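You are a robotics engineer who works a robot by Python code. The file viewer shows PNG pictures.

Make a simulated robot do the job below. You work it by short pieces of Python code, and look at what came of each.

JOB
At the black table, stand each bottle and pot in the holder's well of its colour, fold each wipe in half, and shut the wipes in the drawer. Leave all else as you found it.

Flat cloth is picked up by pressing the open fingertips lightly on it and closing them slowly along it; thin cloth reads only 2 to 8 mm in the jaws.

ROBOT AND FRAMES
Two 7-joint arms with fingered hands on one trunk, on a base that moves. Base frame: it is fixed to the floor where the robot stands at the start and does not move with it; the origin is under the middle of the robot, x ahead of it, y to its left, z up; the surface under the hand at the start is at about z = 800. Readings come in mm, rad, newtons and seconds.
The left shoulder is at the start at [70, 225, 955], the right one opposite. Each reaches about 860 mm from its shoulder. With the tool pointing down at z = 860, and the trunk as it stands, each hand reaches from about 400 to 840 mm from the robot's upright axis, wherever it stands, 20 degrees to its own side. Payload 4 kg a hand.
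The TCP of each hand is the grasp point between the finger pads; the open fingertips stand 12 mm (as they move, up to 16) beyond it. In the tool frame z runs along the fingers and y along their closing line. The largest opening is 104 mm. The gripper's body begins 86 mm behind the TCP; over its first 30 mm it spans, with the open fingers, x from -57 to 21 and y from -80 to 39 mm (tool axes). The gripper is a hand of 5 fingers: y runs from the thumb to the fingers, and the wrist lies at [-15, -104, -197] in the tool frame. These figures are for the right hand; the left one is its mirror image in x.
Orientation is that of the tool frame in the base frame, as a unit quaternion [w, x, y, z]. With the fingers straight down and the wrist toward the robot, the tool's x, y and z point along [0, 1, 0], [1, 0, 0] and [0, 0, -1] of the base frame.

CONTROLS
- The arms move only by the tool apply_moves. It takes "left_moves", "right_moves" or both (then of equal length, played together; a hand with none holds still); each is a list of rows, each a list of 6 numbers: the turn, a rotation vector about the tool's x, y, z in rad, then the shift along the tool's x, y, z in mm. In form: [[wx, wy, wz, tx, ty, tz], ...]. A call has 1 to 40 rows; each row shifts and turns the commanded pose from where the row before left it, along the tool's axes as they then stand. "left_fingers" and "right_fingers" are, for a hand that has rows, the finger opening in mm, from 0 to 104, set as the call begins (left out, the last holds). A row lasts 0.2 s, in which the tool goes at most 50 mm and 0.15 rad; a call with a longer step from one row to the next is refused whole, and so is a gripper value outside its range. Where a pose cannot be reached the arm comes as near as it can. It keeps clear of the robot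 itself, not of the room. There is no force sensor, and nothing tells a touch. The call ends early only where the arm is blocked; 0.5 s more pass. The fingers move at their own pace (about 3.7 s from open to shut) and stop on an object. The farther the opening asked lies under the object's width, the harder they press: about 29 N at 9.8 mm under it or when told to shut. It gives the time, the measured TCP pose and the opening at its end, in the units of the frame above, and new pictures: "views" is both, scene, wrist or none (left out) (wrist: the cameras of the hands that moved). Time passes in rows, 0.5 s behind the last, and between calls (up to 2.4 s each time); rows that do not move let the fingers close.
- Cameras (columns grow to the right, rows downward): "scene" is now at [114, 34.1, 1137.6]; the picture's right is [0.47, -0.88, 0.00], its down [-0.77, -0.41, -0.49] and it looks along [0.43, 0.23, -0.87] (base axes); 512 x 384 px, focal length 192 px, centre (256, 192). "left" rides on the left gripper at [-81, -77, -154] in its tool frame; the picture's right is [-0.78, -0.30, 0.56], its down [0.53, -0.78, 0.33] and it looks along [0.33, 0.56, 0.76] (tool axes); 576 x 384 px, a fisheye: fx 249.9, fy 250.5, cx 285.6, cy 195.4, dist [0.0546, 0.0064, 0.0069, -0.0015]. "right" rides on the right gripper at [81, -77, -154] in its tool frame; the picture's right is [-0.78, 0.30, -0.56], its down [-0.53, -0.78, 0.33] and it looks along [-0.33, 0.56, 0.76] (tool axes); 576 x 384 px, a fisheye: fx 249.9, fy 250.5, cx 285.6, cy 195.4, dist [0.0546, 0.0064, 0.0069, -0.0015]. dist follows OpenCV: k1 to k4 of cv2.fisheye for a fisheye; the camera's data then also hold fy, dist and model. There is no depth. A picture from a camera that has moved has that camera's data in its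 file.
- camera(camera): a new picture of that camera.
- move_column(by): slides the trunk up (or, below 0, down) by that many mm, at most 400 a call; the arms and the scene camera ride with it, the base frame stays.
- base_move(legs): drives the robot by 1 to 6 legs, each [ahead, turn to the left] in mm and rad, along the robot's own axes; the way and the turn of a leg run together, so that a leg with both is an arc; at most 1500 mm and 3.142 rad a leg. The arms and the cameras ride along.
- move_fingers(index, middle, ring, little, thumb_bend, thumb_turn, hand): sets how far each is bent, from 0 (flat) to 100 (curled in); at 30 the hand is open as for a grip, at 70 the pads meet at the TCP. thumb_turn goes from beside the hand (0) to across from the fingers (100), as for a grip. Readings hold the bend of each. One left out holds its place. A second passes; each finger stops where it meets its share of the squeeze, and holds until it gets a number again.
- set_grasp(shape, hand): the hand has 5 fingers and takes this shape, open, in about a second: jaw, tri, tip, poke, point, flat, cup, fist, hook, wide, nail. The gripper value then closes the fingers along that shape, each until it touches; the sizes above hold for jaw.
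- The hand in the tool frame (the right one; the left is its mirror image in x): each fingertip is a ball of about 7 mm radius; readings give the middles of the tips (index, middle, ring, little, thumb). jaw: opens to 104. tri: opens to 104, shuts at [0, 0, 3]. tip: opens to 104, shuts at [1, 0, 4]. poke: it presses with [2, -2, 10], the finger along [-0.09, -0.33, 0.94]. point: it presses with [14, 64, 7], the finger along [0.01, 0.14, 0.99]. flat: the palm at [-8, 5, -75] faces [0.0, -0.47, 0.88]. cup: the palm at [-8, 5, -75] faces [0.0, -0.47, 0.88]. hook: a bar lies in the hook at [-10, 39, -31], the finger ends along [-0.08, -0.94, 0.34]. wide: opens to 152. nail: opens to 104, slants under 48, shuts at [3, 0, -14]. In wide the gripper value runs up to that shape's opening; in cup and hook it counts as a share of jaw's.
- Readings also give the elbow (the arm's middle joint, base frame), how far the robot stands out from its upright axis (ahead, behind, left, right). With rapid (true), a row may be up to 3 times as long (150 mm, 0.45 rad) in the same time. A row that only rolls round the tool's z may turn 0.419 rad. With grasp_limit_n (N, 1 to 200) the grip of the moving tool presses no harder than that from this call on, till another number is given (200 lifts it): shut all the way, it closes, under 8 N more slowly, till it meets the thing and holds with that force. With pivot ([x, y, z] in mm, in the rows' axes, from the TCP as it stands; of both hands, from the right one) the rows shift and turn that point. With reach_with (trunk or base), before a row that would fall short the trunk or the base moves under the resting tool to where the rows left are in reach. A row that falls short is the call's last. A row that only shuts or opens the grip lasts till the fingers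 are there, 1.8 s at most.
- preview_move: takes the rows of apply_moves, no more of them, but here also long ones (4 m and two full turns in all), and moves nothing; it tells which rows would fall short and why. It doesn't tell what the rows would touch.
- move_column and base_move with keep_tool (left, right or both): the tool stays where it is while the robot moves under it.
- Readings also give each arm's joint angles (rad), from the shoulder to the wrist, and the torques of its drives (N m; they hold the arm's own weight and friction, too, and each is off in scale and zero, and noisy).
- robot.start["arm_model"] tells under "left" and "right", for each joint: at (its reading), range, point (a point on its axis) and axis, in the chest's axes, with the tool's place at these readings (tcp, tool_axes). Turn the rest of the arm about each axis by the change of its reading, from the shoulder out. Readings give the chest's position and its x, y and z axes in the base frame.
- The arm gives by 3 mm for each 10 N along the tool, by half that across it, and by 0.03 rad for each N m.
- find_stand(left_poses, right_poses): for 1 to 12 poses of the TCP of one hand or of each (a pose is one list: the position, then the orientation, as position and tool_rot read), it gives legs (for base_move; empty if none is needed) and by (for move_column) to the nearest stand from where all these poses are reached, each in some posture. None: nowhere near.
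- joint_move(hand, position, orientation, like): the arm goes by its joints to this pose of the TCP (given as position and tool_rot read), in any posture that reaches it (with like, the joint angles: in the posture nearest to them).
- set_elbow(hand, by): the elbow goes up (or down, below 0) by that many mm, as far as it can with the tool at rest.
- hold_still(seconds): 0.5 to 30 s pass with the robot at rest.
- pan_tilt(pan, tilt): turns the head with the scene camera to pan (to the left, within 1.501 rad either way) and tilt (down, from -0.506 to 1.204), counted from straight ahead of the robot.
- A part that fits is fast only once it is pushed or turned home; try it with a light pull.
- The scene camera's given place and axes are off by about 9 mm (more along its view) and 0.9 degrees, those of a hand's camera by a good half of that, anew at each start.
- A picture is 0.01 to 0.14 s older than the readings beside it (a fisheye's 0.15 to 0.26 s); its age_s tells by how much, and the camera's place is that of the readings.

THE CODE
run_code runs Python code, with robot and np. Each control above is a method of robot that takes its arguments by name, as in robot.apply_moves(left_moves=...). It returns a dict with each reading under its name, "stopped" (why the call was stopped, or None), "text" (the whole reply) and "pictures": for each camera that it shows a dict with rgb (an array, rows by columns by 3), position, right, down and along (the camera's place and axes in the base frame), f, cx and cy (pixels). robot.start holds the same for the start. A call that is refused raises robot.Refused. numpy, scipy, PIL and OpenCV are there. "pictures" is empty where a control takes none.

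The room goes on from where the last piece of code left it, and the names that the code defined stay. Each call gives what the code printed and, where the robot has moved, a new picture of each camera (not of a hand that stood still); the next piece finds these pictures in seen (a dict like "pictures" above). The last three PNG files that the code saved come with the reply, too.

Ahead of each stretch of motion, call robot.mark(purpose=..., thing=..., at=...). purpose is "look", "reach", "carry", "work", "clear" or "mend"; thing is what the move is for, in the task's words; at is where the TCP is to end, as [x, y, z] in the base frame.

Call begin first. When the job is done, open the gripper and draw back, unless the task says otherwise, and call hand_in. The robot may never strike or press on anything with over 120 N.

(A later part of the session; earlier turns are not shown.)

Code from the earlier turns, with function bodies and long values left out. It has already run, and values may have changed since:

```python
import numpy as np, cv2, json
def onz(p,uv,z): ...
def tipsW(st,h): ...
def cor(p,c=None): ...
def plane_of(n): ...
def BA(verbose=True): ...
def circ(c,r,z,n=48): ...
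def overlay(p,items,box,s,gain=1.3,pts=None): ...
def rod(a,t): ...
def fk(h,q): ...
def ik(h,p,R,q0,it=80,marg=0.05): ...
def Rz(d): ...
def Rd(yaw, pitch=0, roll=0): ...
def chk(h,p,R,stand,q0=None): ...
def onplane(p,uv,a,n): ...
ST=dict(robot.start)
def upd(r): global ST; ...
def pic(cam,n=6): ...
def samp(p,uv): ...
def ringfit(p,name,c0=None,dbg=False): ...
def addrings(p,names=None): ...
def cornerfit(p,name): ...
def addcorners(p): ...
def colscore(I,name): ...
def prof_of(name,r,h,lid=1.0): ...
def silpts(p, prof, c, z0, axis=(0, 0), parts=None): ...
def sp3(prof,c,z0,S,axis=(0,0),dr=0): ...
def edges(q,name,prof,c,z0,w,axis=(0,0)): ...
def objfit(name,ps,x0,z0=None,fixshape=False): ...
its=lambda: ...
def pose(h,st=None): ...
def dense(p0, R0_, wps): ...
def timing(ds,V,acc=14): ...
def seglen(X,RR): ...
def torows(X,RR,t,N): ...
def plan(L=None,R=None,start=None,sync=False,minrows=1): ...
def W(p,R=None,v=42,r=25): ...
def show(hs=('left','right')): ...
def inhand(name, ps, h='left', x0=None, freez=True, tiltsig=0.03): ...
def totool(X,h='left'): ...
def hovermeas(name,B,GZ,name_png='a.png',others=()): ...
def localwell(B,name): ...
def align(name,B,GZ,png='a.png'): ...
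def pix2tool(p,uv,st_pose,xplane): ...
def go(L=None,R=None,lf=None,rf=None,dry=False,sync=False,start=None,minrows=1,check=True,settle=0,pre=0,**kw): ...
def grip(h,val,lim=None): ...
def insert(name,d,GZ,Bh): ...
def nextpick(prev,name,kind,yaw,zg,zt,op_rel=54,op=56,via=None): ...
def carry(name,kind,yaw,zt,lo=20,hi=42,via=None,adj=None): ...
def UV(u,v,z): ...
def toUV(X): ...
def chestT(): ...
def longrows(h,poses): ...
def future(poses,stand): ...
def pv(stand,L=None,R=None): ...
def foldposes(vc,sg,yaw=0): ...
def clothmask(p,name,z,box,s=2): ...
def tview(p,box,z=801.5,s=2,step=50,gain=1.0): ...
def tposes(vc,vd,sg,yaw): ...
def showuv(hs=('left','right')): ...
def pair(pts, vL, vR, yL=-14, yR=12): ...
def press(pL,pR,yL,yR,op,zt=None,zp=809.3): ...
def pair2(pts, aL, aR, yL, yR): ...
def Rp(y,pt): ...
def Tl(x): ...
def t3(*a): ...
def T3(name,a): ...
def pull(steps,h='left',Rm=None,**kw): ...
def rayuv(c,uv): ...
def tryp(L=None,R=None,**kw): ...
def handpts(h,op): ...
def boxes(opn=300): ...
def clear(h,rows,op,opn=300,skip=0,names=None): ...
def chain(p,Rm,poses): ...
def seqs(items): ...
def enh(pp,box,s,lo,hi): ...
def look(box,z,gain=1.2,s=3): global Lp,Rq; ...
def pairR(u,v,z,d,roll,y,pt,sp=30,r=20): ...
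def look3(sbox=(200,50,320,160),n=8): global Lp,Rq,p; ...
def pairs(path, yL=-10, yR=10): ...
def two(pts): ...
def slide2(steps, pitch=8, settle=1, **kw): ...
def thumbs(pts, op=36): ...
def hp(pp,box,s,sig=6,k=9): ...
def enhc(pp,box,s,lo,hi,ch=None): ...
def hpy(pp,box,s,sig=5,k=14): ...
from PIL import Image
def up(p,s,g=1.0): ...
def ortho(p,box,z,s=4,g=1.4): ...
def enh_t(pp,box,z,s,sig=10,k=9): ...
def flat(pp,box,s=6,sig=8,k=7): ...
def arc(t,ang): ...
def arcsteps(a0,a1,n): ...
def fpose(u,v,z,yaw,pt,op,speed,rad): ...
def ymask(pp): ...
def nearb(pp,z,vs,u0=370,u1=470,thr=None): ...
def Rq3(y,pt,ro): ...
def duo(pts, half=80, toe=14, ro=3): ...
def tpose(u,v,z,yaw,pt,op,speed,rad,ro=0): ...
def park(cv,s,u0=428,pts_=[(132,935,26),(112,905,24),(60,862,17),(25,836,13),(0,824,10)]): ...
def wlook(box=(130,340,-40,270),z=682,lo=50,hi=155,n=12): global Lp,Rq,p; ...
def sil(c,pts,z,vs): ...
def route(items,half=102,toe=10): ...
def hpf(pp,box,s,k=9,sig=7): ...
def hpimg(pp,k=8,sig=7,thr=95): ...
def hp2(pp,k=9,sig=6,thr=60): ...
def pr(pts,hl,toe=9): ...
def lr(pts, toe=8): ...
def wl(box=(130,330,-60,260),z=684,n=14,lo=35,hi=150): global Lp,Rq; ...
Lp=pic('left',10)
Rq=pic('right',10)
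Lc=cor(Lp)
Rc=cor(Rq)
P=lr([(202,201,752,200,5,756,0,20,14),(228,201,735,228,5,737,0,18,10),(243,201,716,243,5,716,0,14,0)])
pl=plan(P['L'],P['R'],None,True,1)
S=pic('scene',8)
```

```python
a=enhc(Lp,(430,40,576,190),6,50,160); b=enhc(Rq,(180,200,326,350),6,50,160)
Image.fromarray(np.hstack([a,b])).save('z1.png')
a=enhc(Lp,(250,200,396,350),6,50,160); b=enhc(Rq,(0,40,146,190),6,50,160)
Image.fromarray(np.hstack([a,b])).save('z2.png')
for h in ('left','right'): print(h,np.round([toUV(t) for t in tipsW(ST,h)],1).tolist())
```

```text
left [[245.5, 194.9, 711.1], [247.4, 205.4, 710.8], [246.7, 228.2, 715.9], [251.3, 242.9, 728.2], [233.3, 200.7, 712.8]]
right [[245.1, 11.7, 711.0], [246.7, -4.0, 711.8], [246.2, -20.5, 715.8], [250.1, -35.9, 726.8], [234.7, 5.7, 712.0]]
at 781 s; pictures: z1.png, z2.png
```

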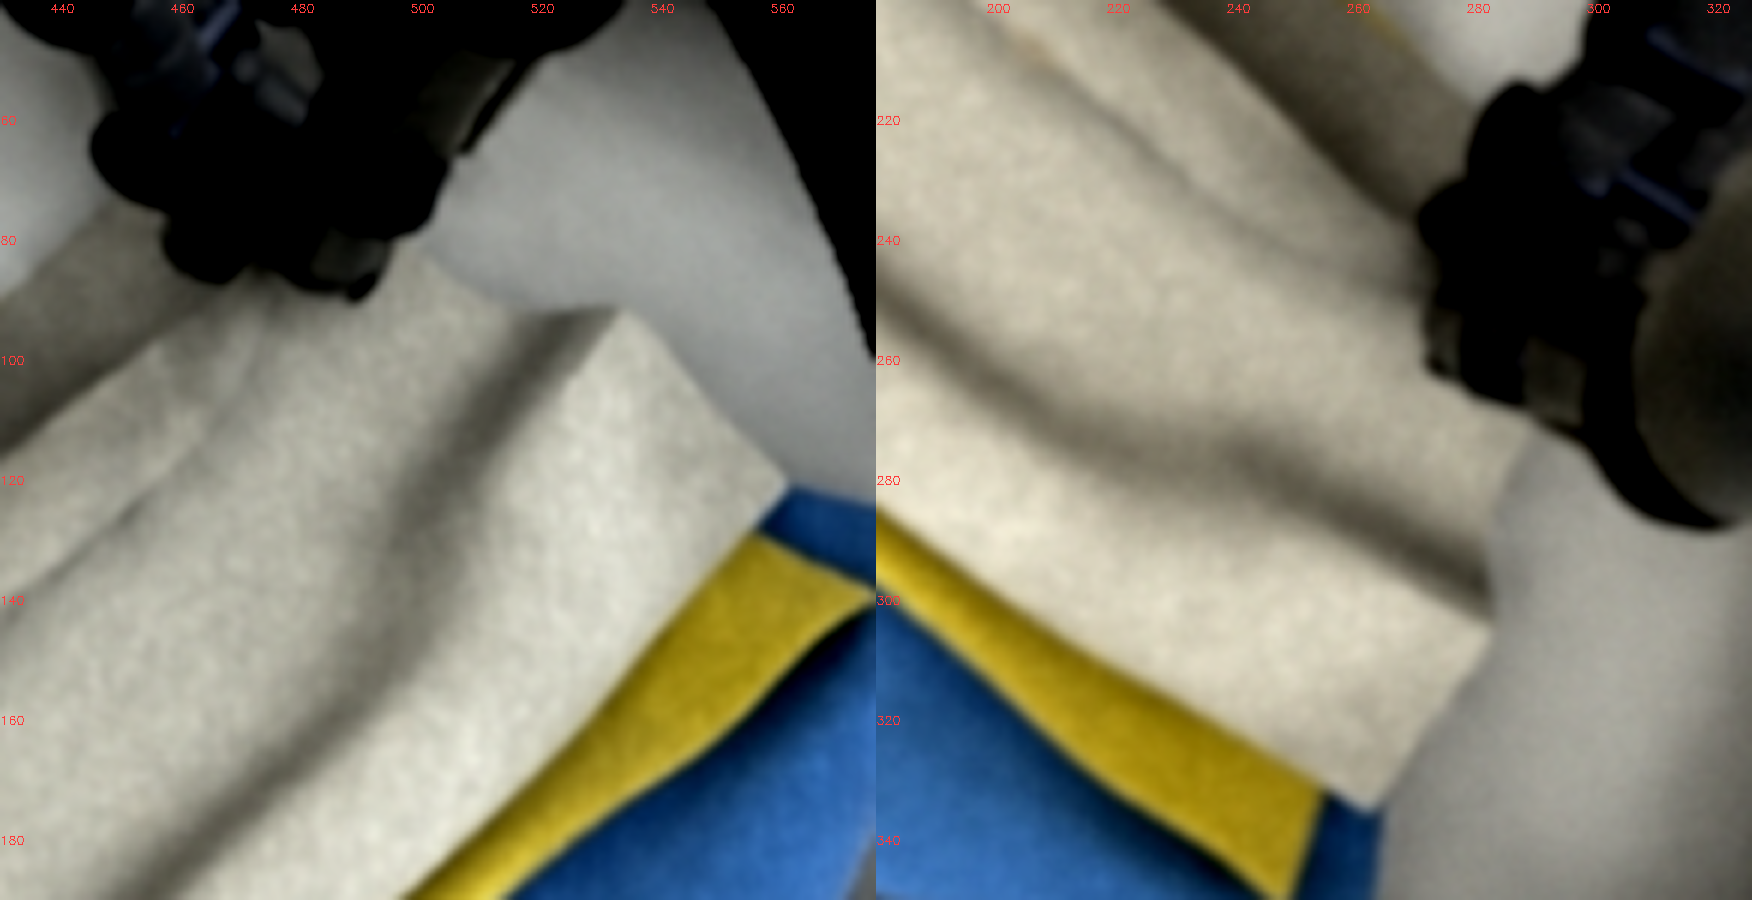

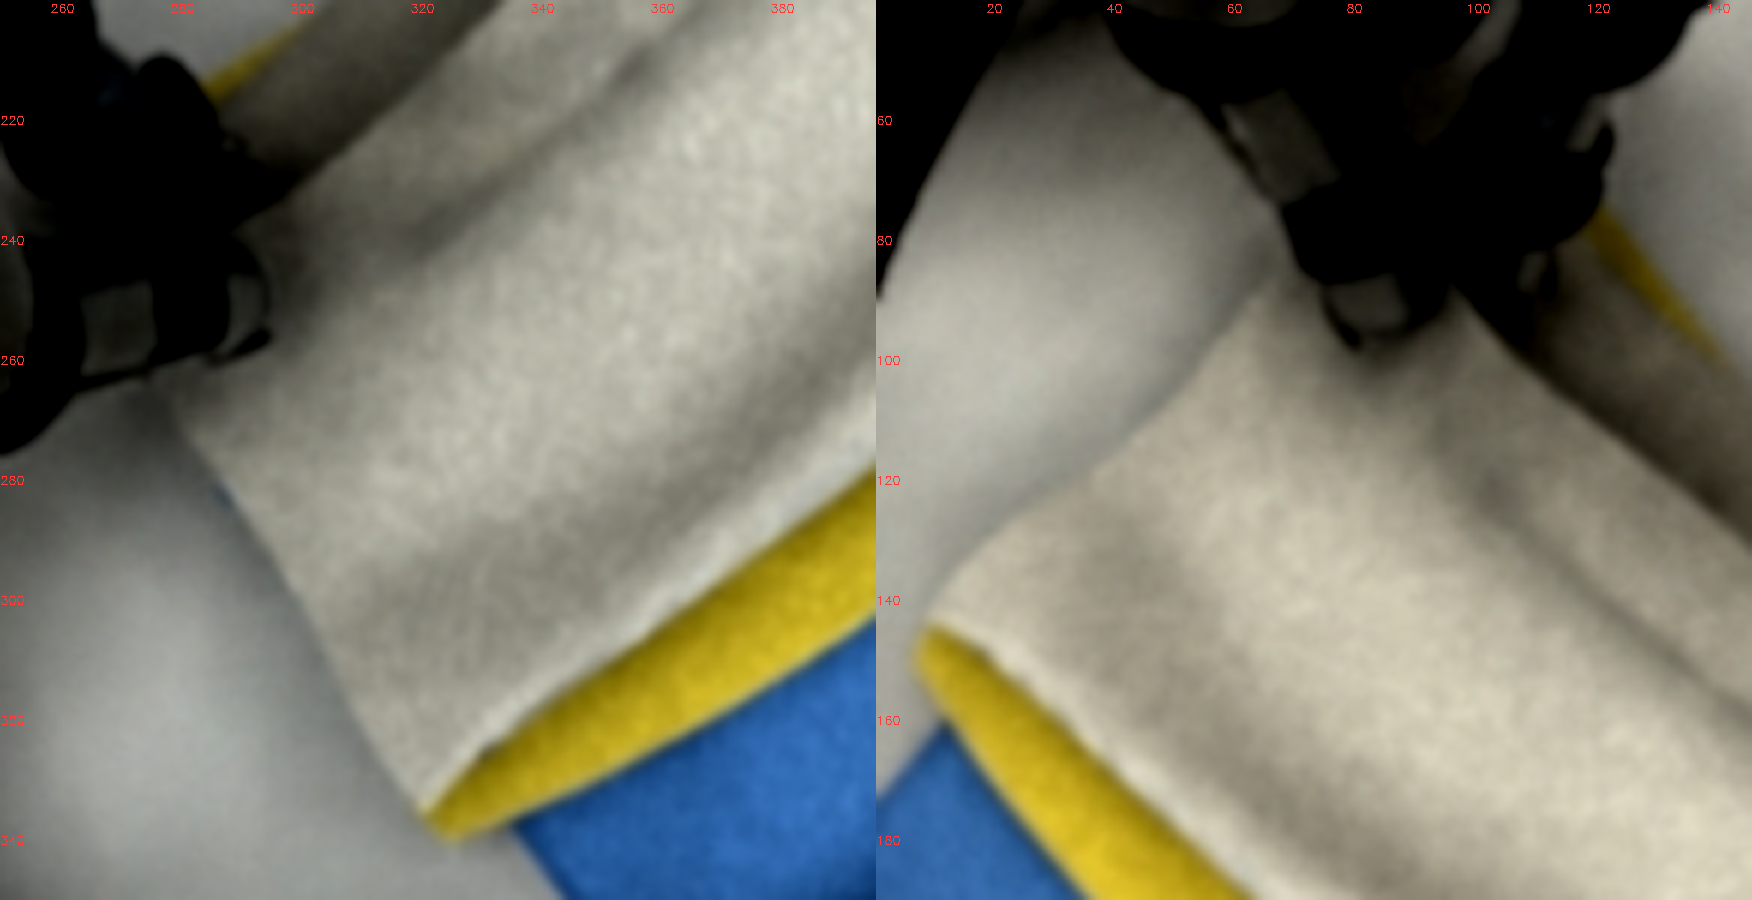

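```python
Lc=cor(Lp); Rc=cor(Rq)
T3('r ridge',[(Lc,(533,91)),(Rc,(282.5,305))])
T3('r valley',[(Lc,(515,92)),(Rc,(282,288))])
T3('r crest',[(Lc,(561,121)),(Rc,(262.5,335))])
T3('l crest',[(Lc,(320.5,334.5)),(Rc,(8,144))])
T3('l edge mid',[(Lc,(303,303)),(Rc,(37,118))])
T3('mid spot',[(Lc,(406,163)),(Rc,(203,207))])
# epipolar sweep for straight edges: show plan views at several heights
ims=[]
for z in (680,690,700):
    a=tview(Rq,(160,300,-40,240),z=z,s=2.6); b=tview(Lp,(160,300,-40,240),z=z,s=2.6)
    ims.append(np.hstack([a,b]))
im=np.clip((np.vstack(ims).astype(float)-35)/(150-35),0,1)*255
Image.fromarray(im.astype(np.uint8)).save('t3.png')
```

```text
r ridge [207.4 -25.5 695.2] [[-0.1, -0.1], [-0.0, 0.1]]
r valley [222.3 -23.9 684.1] [[-0.9, -0.8], [-0.6, 1.0]]
r crest [179.1 -27.6 683.3] [[-0.6, -0.4], [-0.3, 0.6]]
l crest [169.5 216.4 689.6] [[0.1, 0.1], [0.1, -0.1]]
l edge mid [197.5 216.1 692.8] [[-0.3, -0.4], [-0.3, 0.4]]
mid spot [275.7  69.8 603. ] [[1.6, 1.3], [0.9, -1.8]]
at 781 s; pictures: t3.png
```

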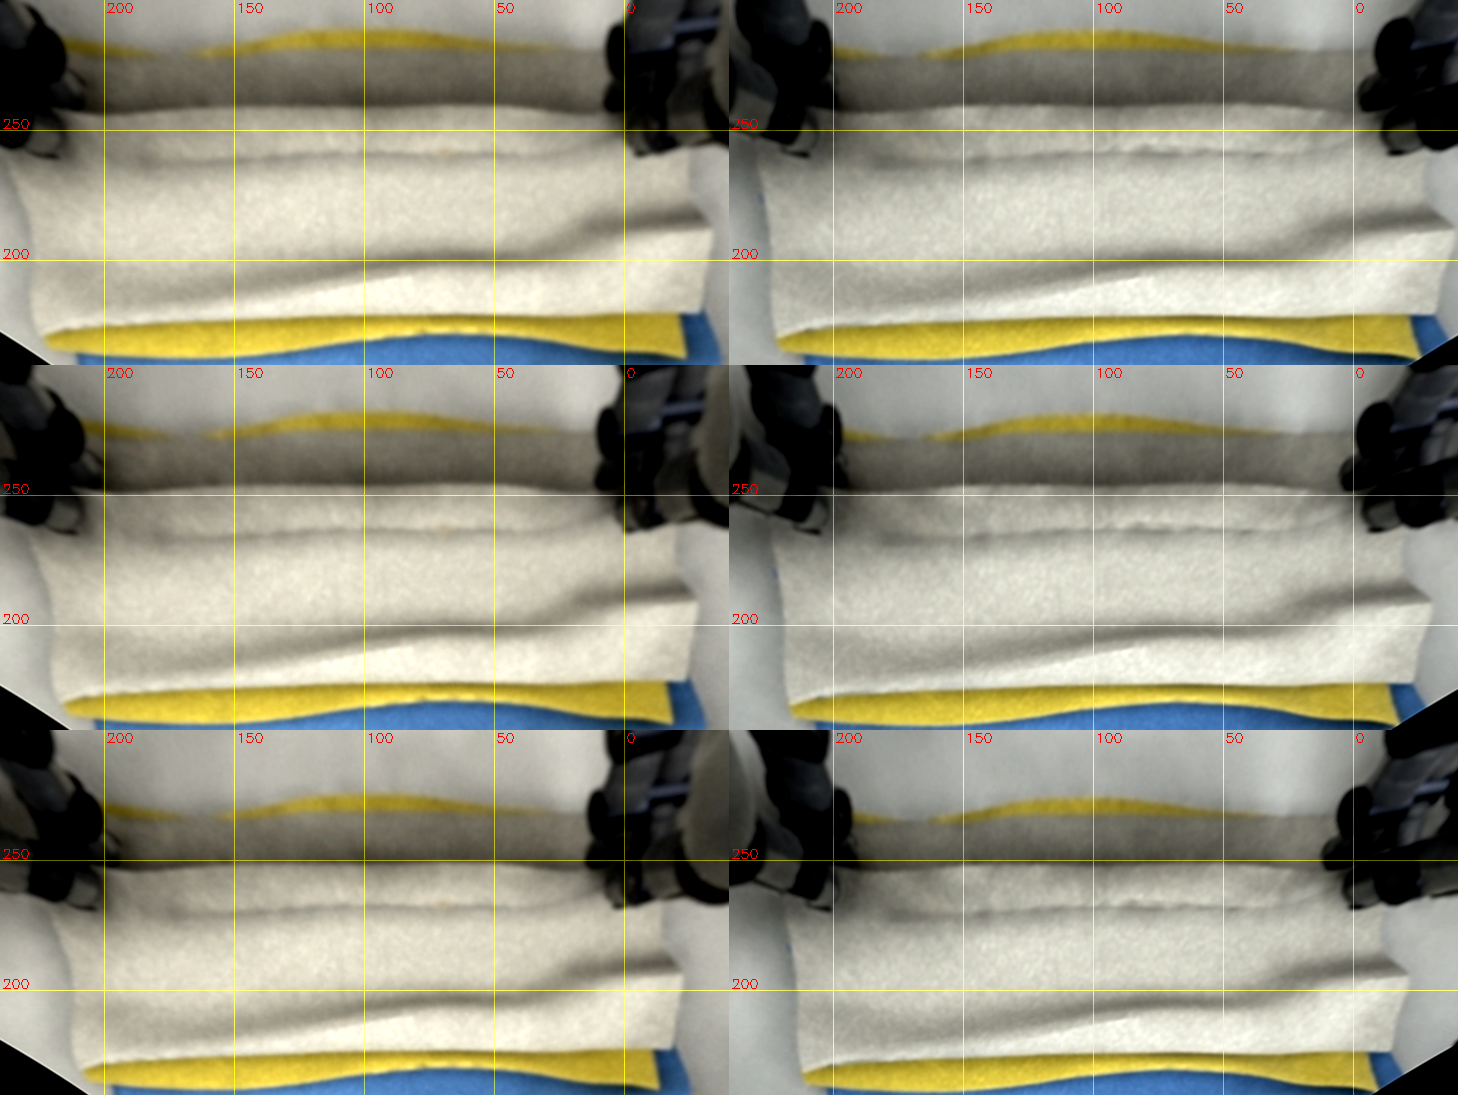

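```python
Lp=pic('left',30); Rq=pic('right',30)
a=enhc(Lp,(280,70,500,290),5,70,150); b=enhc(Rq,(76,70,296,290),5,70,150)
Image.fromarray(a).save('z1.png'); Image.fromarray(b).save('z2.png')
a=tview(hp2(Lp,k=7,sig=8),(165,285,-40,240),z=690,s=5); b=tview(hp2(Rq,k=7,sig=8),(165,285,-40,240),z=690,s=5)
Image.fromarray(np.vstack([a,b]).astype(np.uint8)).save('t3.png')
import os; print(sorted([(os.path.getmtime(f),f) for f in os.listdir('.') if f.endswith(('.png','.npz','.pkl'))])[-25:])
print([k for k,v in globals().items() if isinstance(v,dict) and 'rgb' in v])
```

```text
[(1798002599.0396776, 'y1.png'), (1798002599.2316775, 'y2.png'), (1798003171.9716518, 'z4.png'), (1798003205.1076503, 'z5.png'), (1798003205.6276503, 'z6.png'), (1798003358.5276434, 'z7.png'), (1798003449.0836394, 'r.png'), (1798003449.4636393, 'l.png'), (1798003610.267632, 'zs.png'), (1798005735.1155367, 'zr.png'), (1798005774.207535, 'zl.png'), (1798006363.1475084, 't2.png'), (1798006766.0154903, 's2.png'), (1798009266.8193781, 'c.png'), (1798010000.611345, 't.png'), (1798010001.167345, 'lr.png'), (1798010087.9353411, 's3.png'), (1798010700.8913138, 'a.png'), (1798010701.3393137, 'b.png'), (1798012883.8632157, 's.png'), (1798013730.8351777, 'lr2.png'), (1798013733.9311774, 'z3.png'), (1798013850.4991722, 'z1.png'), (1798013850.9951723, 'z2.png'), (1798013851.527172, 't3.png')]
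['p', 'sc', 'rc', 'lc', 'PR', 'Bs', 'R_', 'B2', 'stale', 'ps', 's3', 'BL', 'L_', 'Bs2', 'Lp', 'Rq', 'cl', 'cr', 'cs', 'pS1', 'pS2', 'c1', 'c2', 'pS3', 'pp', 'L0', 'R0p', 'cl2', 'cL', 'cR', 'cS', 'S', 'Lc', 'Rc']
at 781 s; pictures: z1.png, z2.png, t3.png
```

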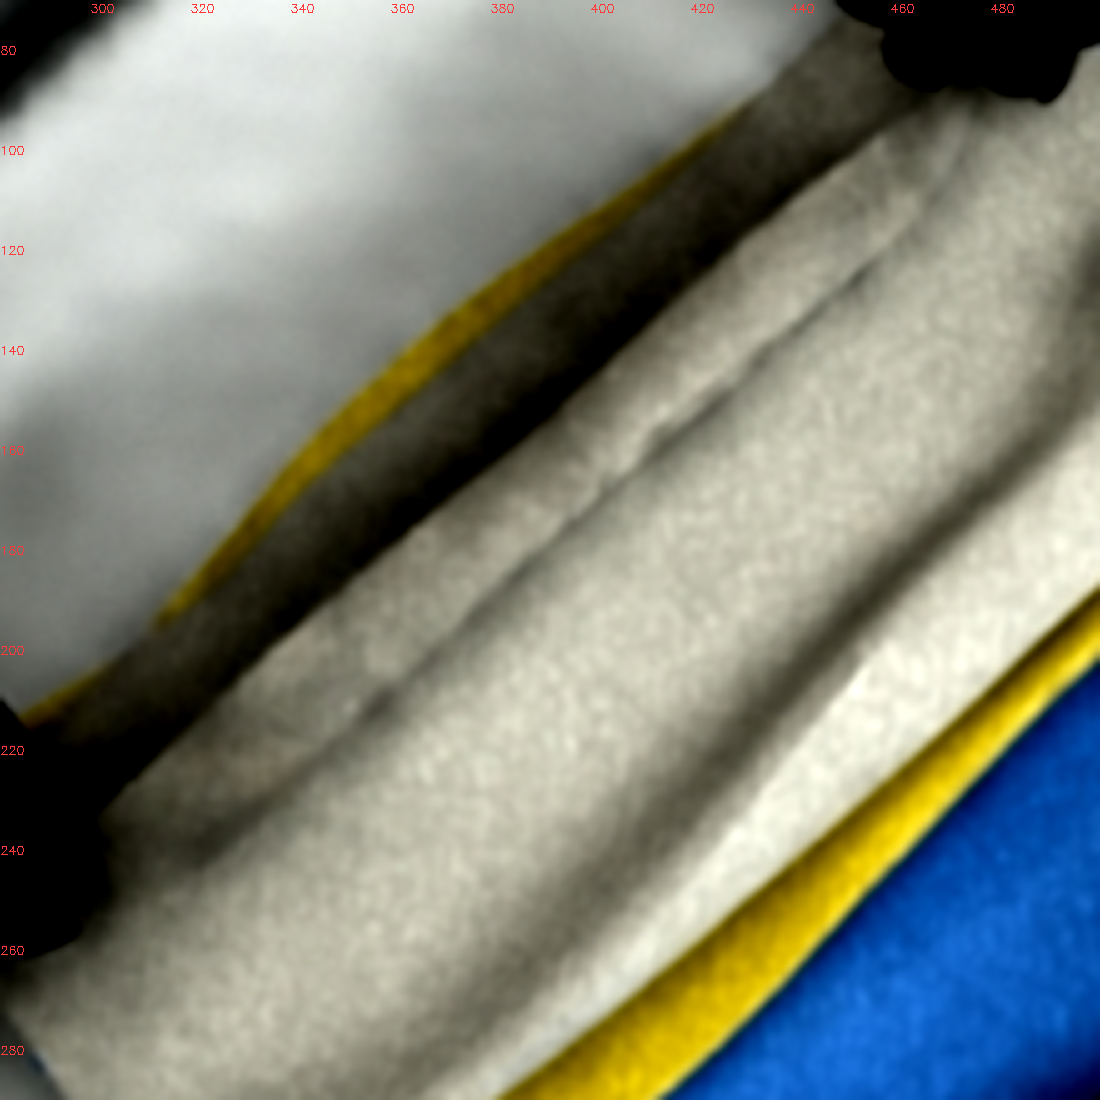

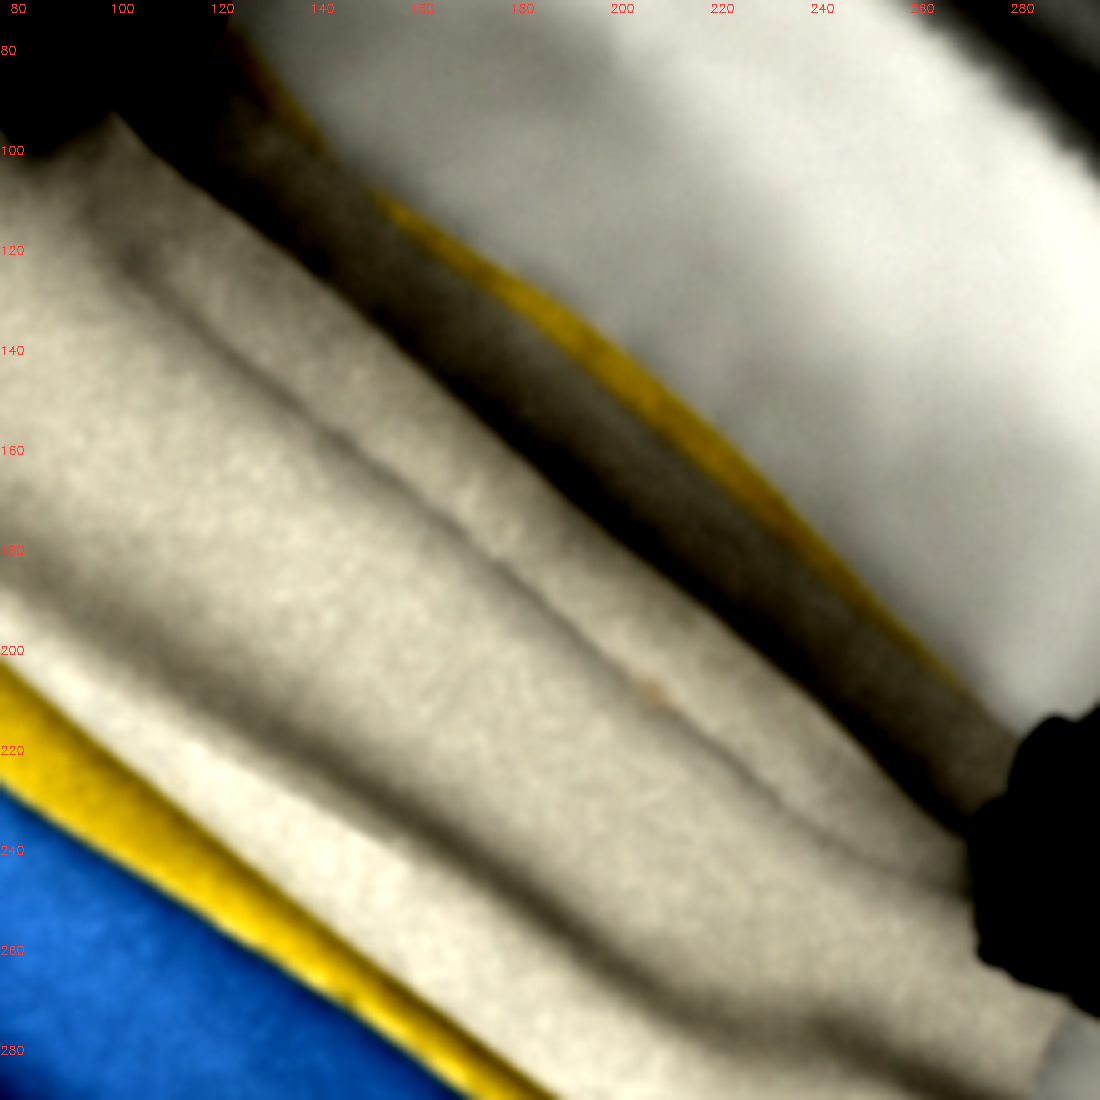

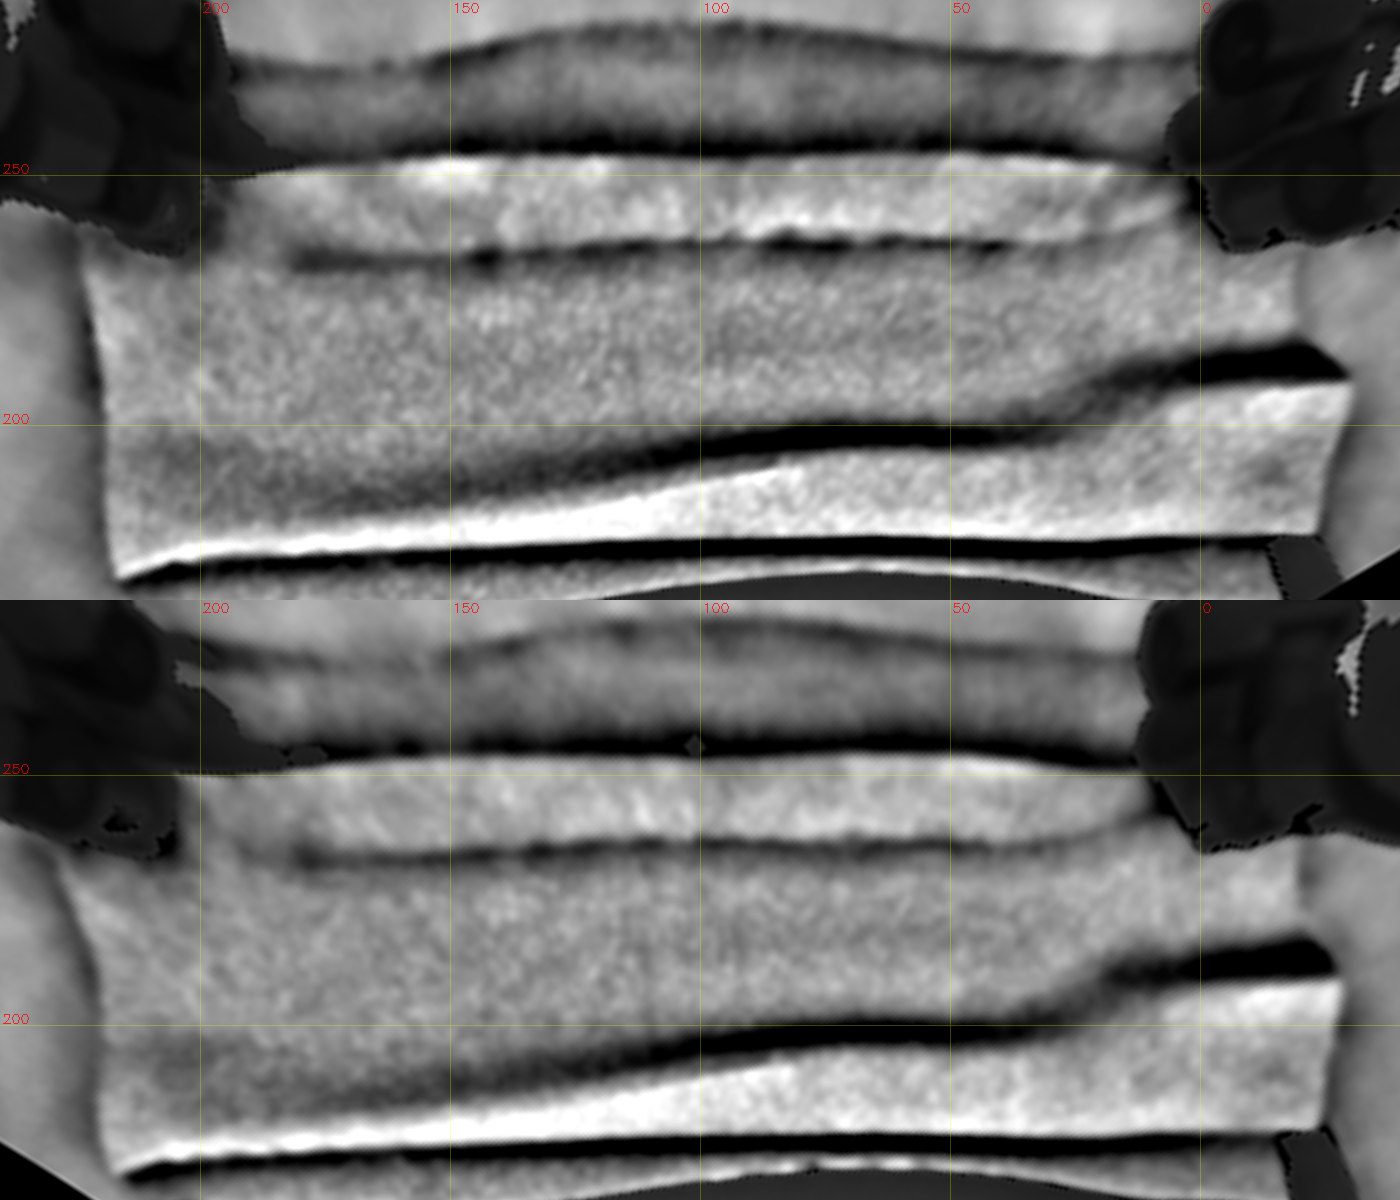

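```python
P=lr([(241,200.5,706,240,5.5,705,0,10,5),(238,200,698,236,6,697,0,8,0)])
robot.mark(purpose='work',thing='white wipe: lay the top half down',at=UV(238,200,698).tolist())
go(**P,sync=True,settle=1); showuv()
wl(box=(110,340,-60,260),z=684,n=12)
S=pic('scene',8); Image.fromarray(enhc(S,(210,160,330,260),10,40,200)).save('z3.png')
```

```text
left [210.2 230.3 698.1] yaw/pitch/roll [-0.5 -0.   0.3] open 0.0 elbow [10.0, 537.0, 940.0] q [1.11, 0.75, -1.62, 2.15, 0.44, -1.32, 1.42]
right [233.2  36.1 697.3] yaw/pitch/roll [15.4  0.2  0.1] open 0.0 elbow [177.0, -267.0, 1059.0] q [1.63, 0.55, -2.22, 2.14, -2.63, 1.12, -1.25]
t 782.6 base [-229.5, 71.3, 0.132] chest z 1054.4
left uv [238.5 200.9 698.1] ypr [-8.  -0.   0.3] open 0.0 tips z [693.3 693.  698.4 710.8 695. ] tq [12.32, 1.33, 6.47, 2.32, -0.78, 0.26, -0.03]
right uv [235.9   5.4 697.3] ypr [7.9 0.2 0.1] open 0.0 tips z [693.  693.8 697.7 708.7 694. ] tq [15.19, 0.09, 4.7, 1.82, -0.51, 0.21, 0.08]
at 783 s; pictures: scene, right, left, t3.png, lr2.png, z3.png
```

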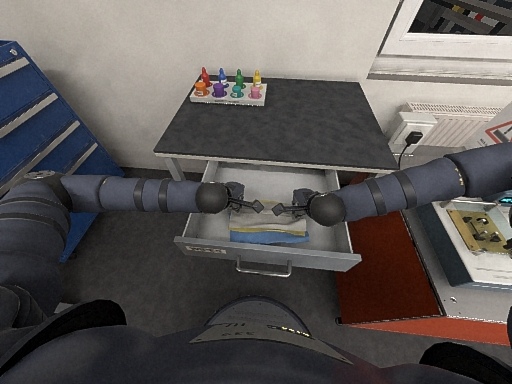

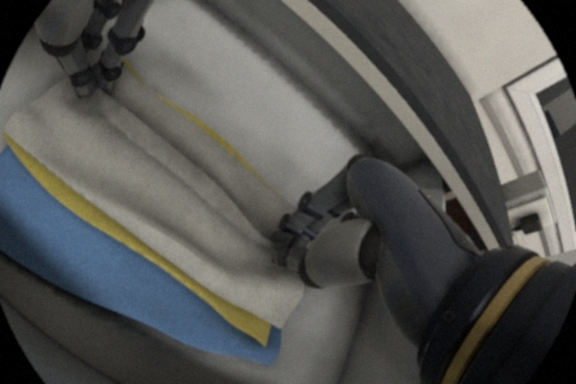

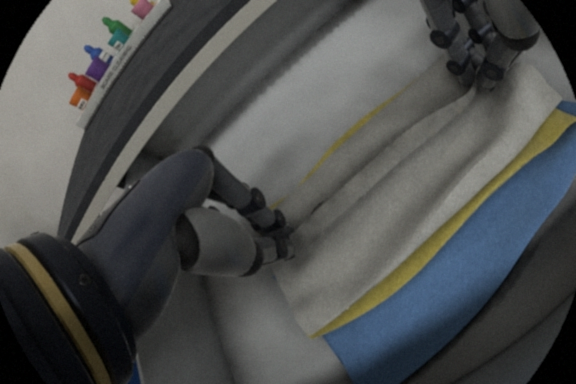

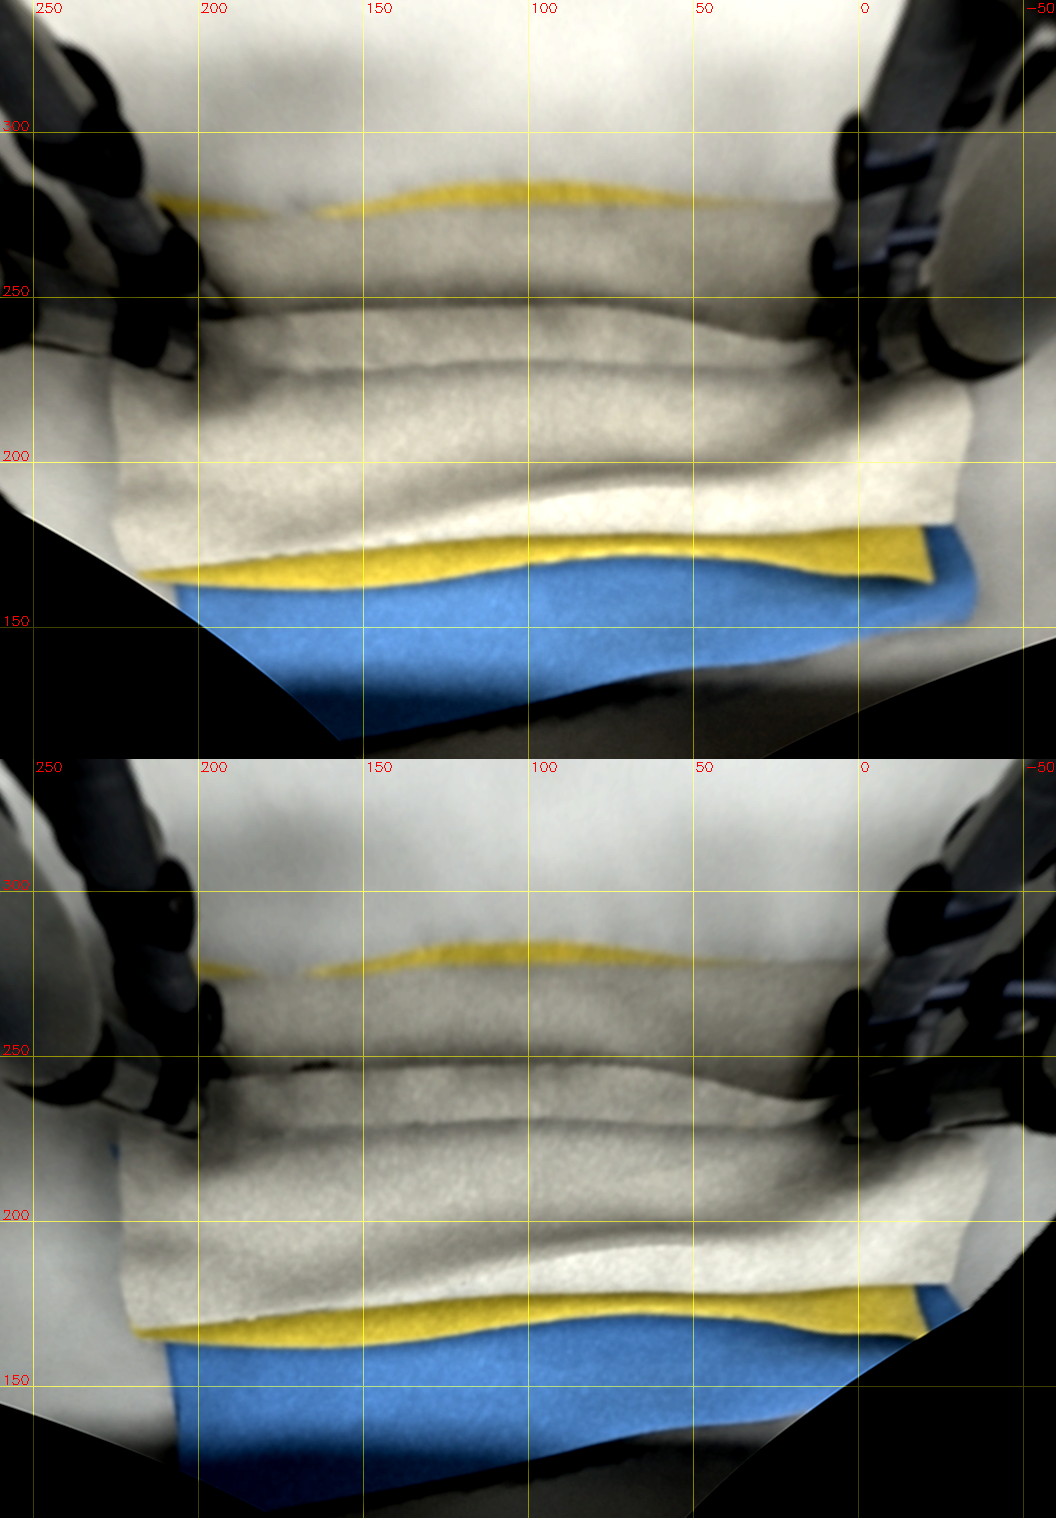

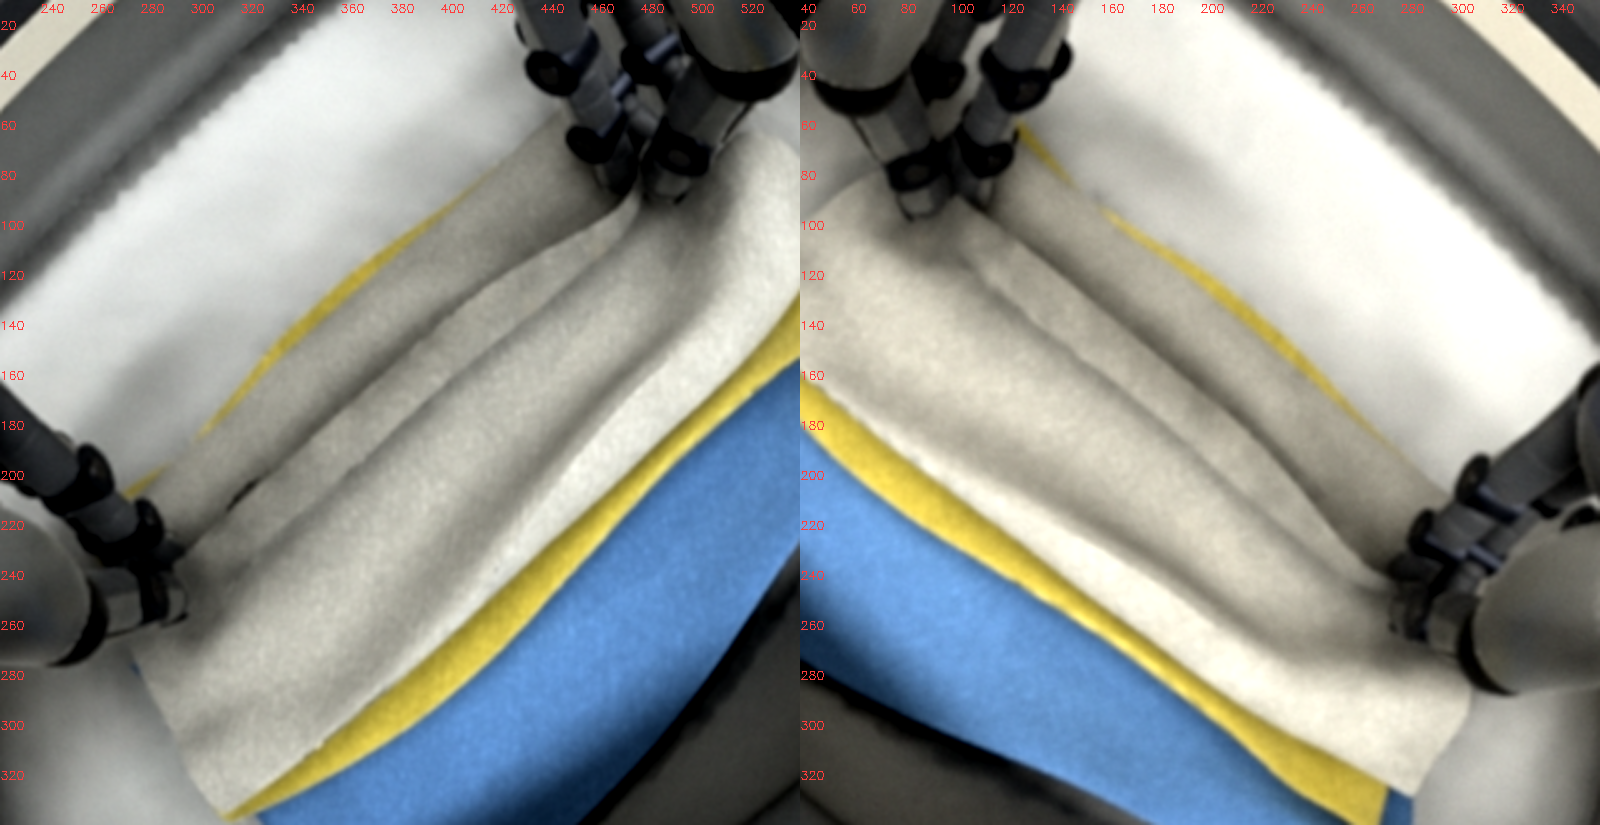

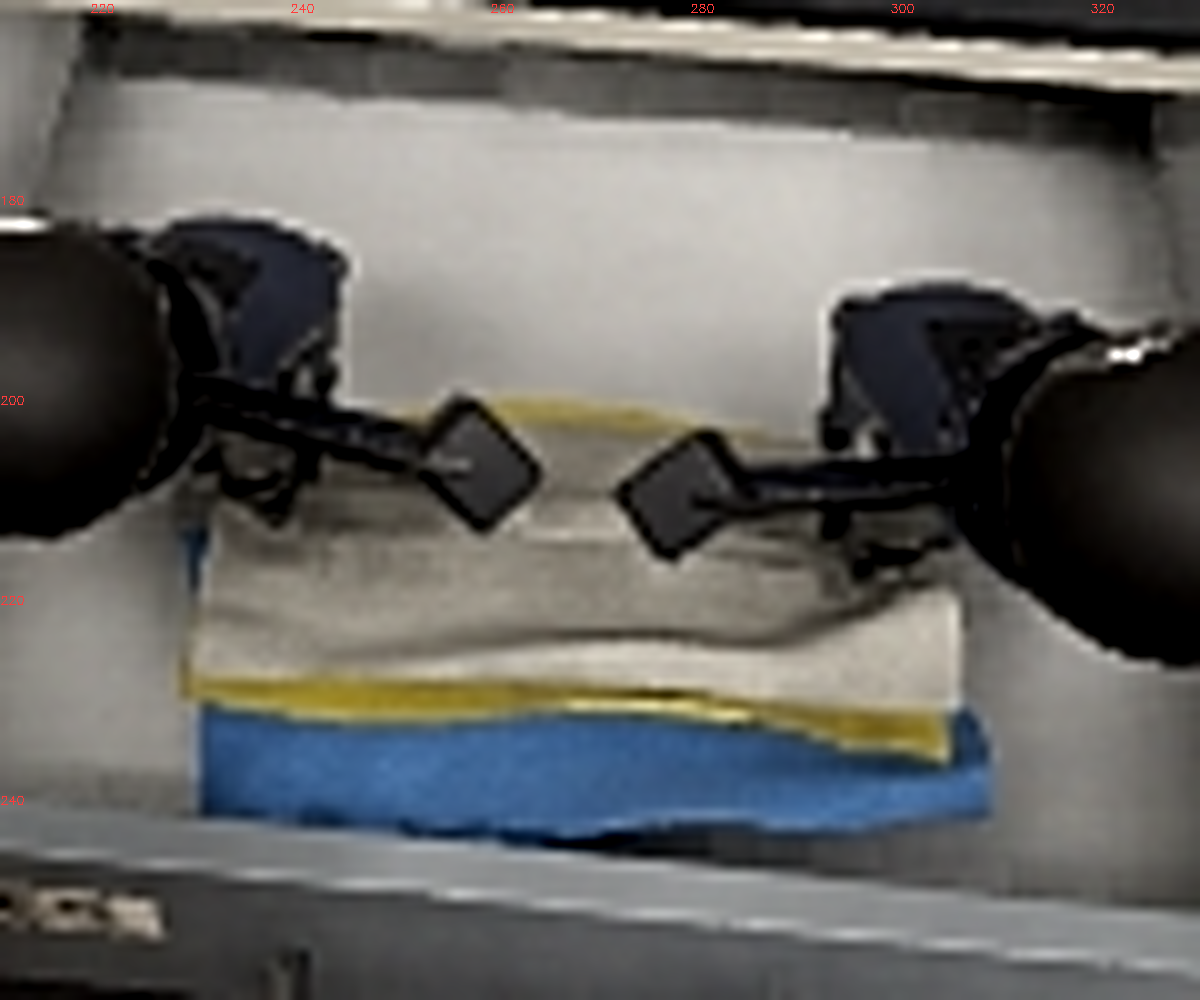

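```python
P=lr([(247,199.5,699,245,6.5,698.5,0,3,3),(251,199,703,249,7,703,0,4,4),(255,199,722,253,7,722,0,10,10),(292,200,750,292,6,750,0,22,0)])
pl=plan(P['L'],P['R'],None,True,1)
for h in pl: print(h,len(pl[h][0]),clear(h,pl[h][0],26))
robot.mark(purpose='clear',thing='white wipe: let go of the top hem',at=UV(292,200,750).tolist())
go(**P,sync=True,lf=26,rf=26,settle=1); showuv()
wl(box=(130,340,-60,260),z=684,n=20)
S=pic('scene',8); Image.fromarray(enhc(S,(210,160,330,260),10,40,200)).save('z3.png')
```

```text
left 10 {'floor': (13.4, 0, [-6.0, 21.0, 4.0]), 'table': (18.2, 9, [45.0, 48.0, -50.0])}
right 10 {'floor': (12.7, 0, [-28.0, 21.0, 4.0]), 'table': (18.2, 9, [-45.0, 48.0, -50.0])}
left [263.1 236.3 750.3] yaw/pitch/roll [-0.3 -0.   0. ] open 25.7 elbow [29.0, 533.0, 970.0] q [1.24, 0.73, -1.54, 2.05, 0.65, -1.31, 1.3]
right [289.   44.9 750.5] yaw/pitch/roll [15.4  0.2  0.1] open 27.7 elbow [173.0, -266.0, 1104.0] q [1.78, 0.55, -2.18, 2.03, -2.39, 1.0, -1.42]
t 785.2 base [-229.5, 71.3, 0.132] chest z 1053.4
left uv [291.7 199.9 750.3] ypr [-7.8 -0.   0. ] open 25.7 tips z [746.7 745.9 750.  763.1 747.5] tq [14.1, 0.74, 7.26, 1.47, -0.91, 0.33, 0.03]
right uv [292.4   6.8 750.5] ypr [7.9 0.2 0.1] open 27.7 tips z [747.5 748.1 750.8 762.6 747.1] tq [14.88, -0.73, 5.32, 0.61, -0.7, 0.15, 0.14]
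at 785 s; pictures: scene, right, left, t3.png, lr2.png, z3.png
```

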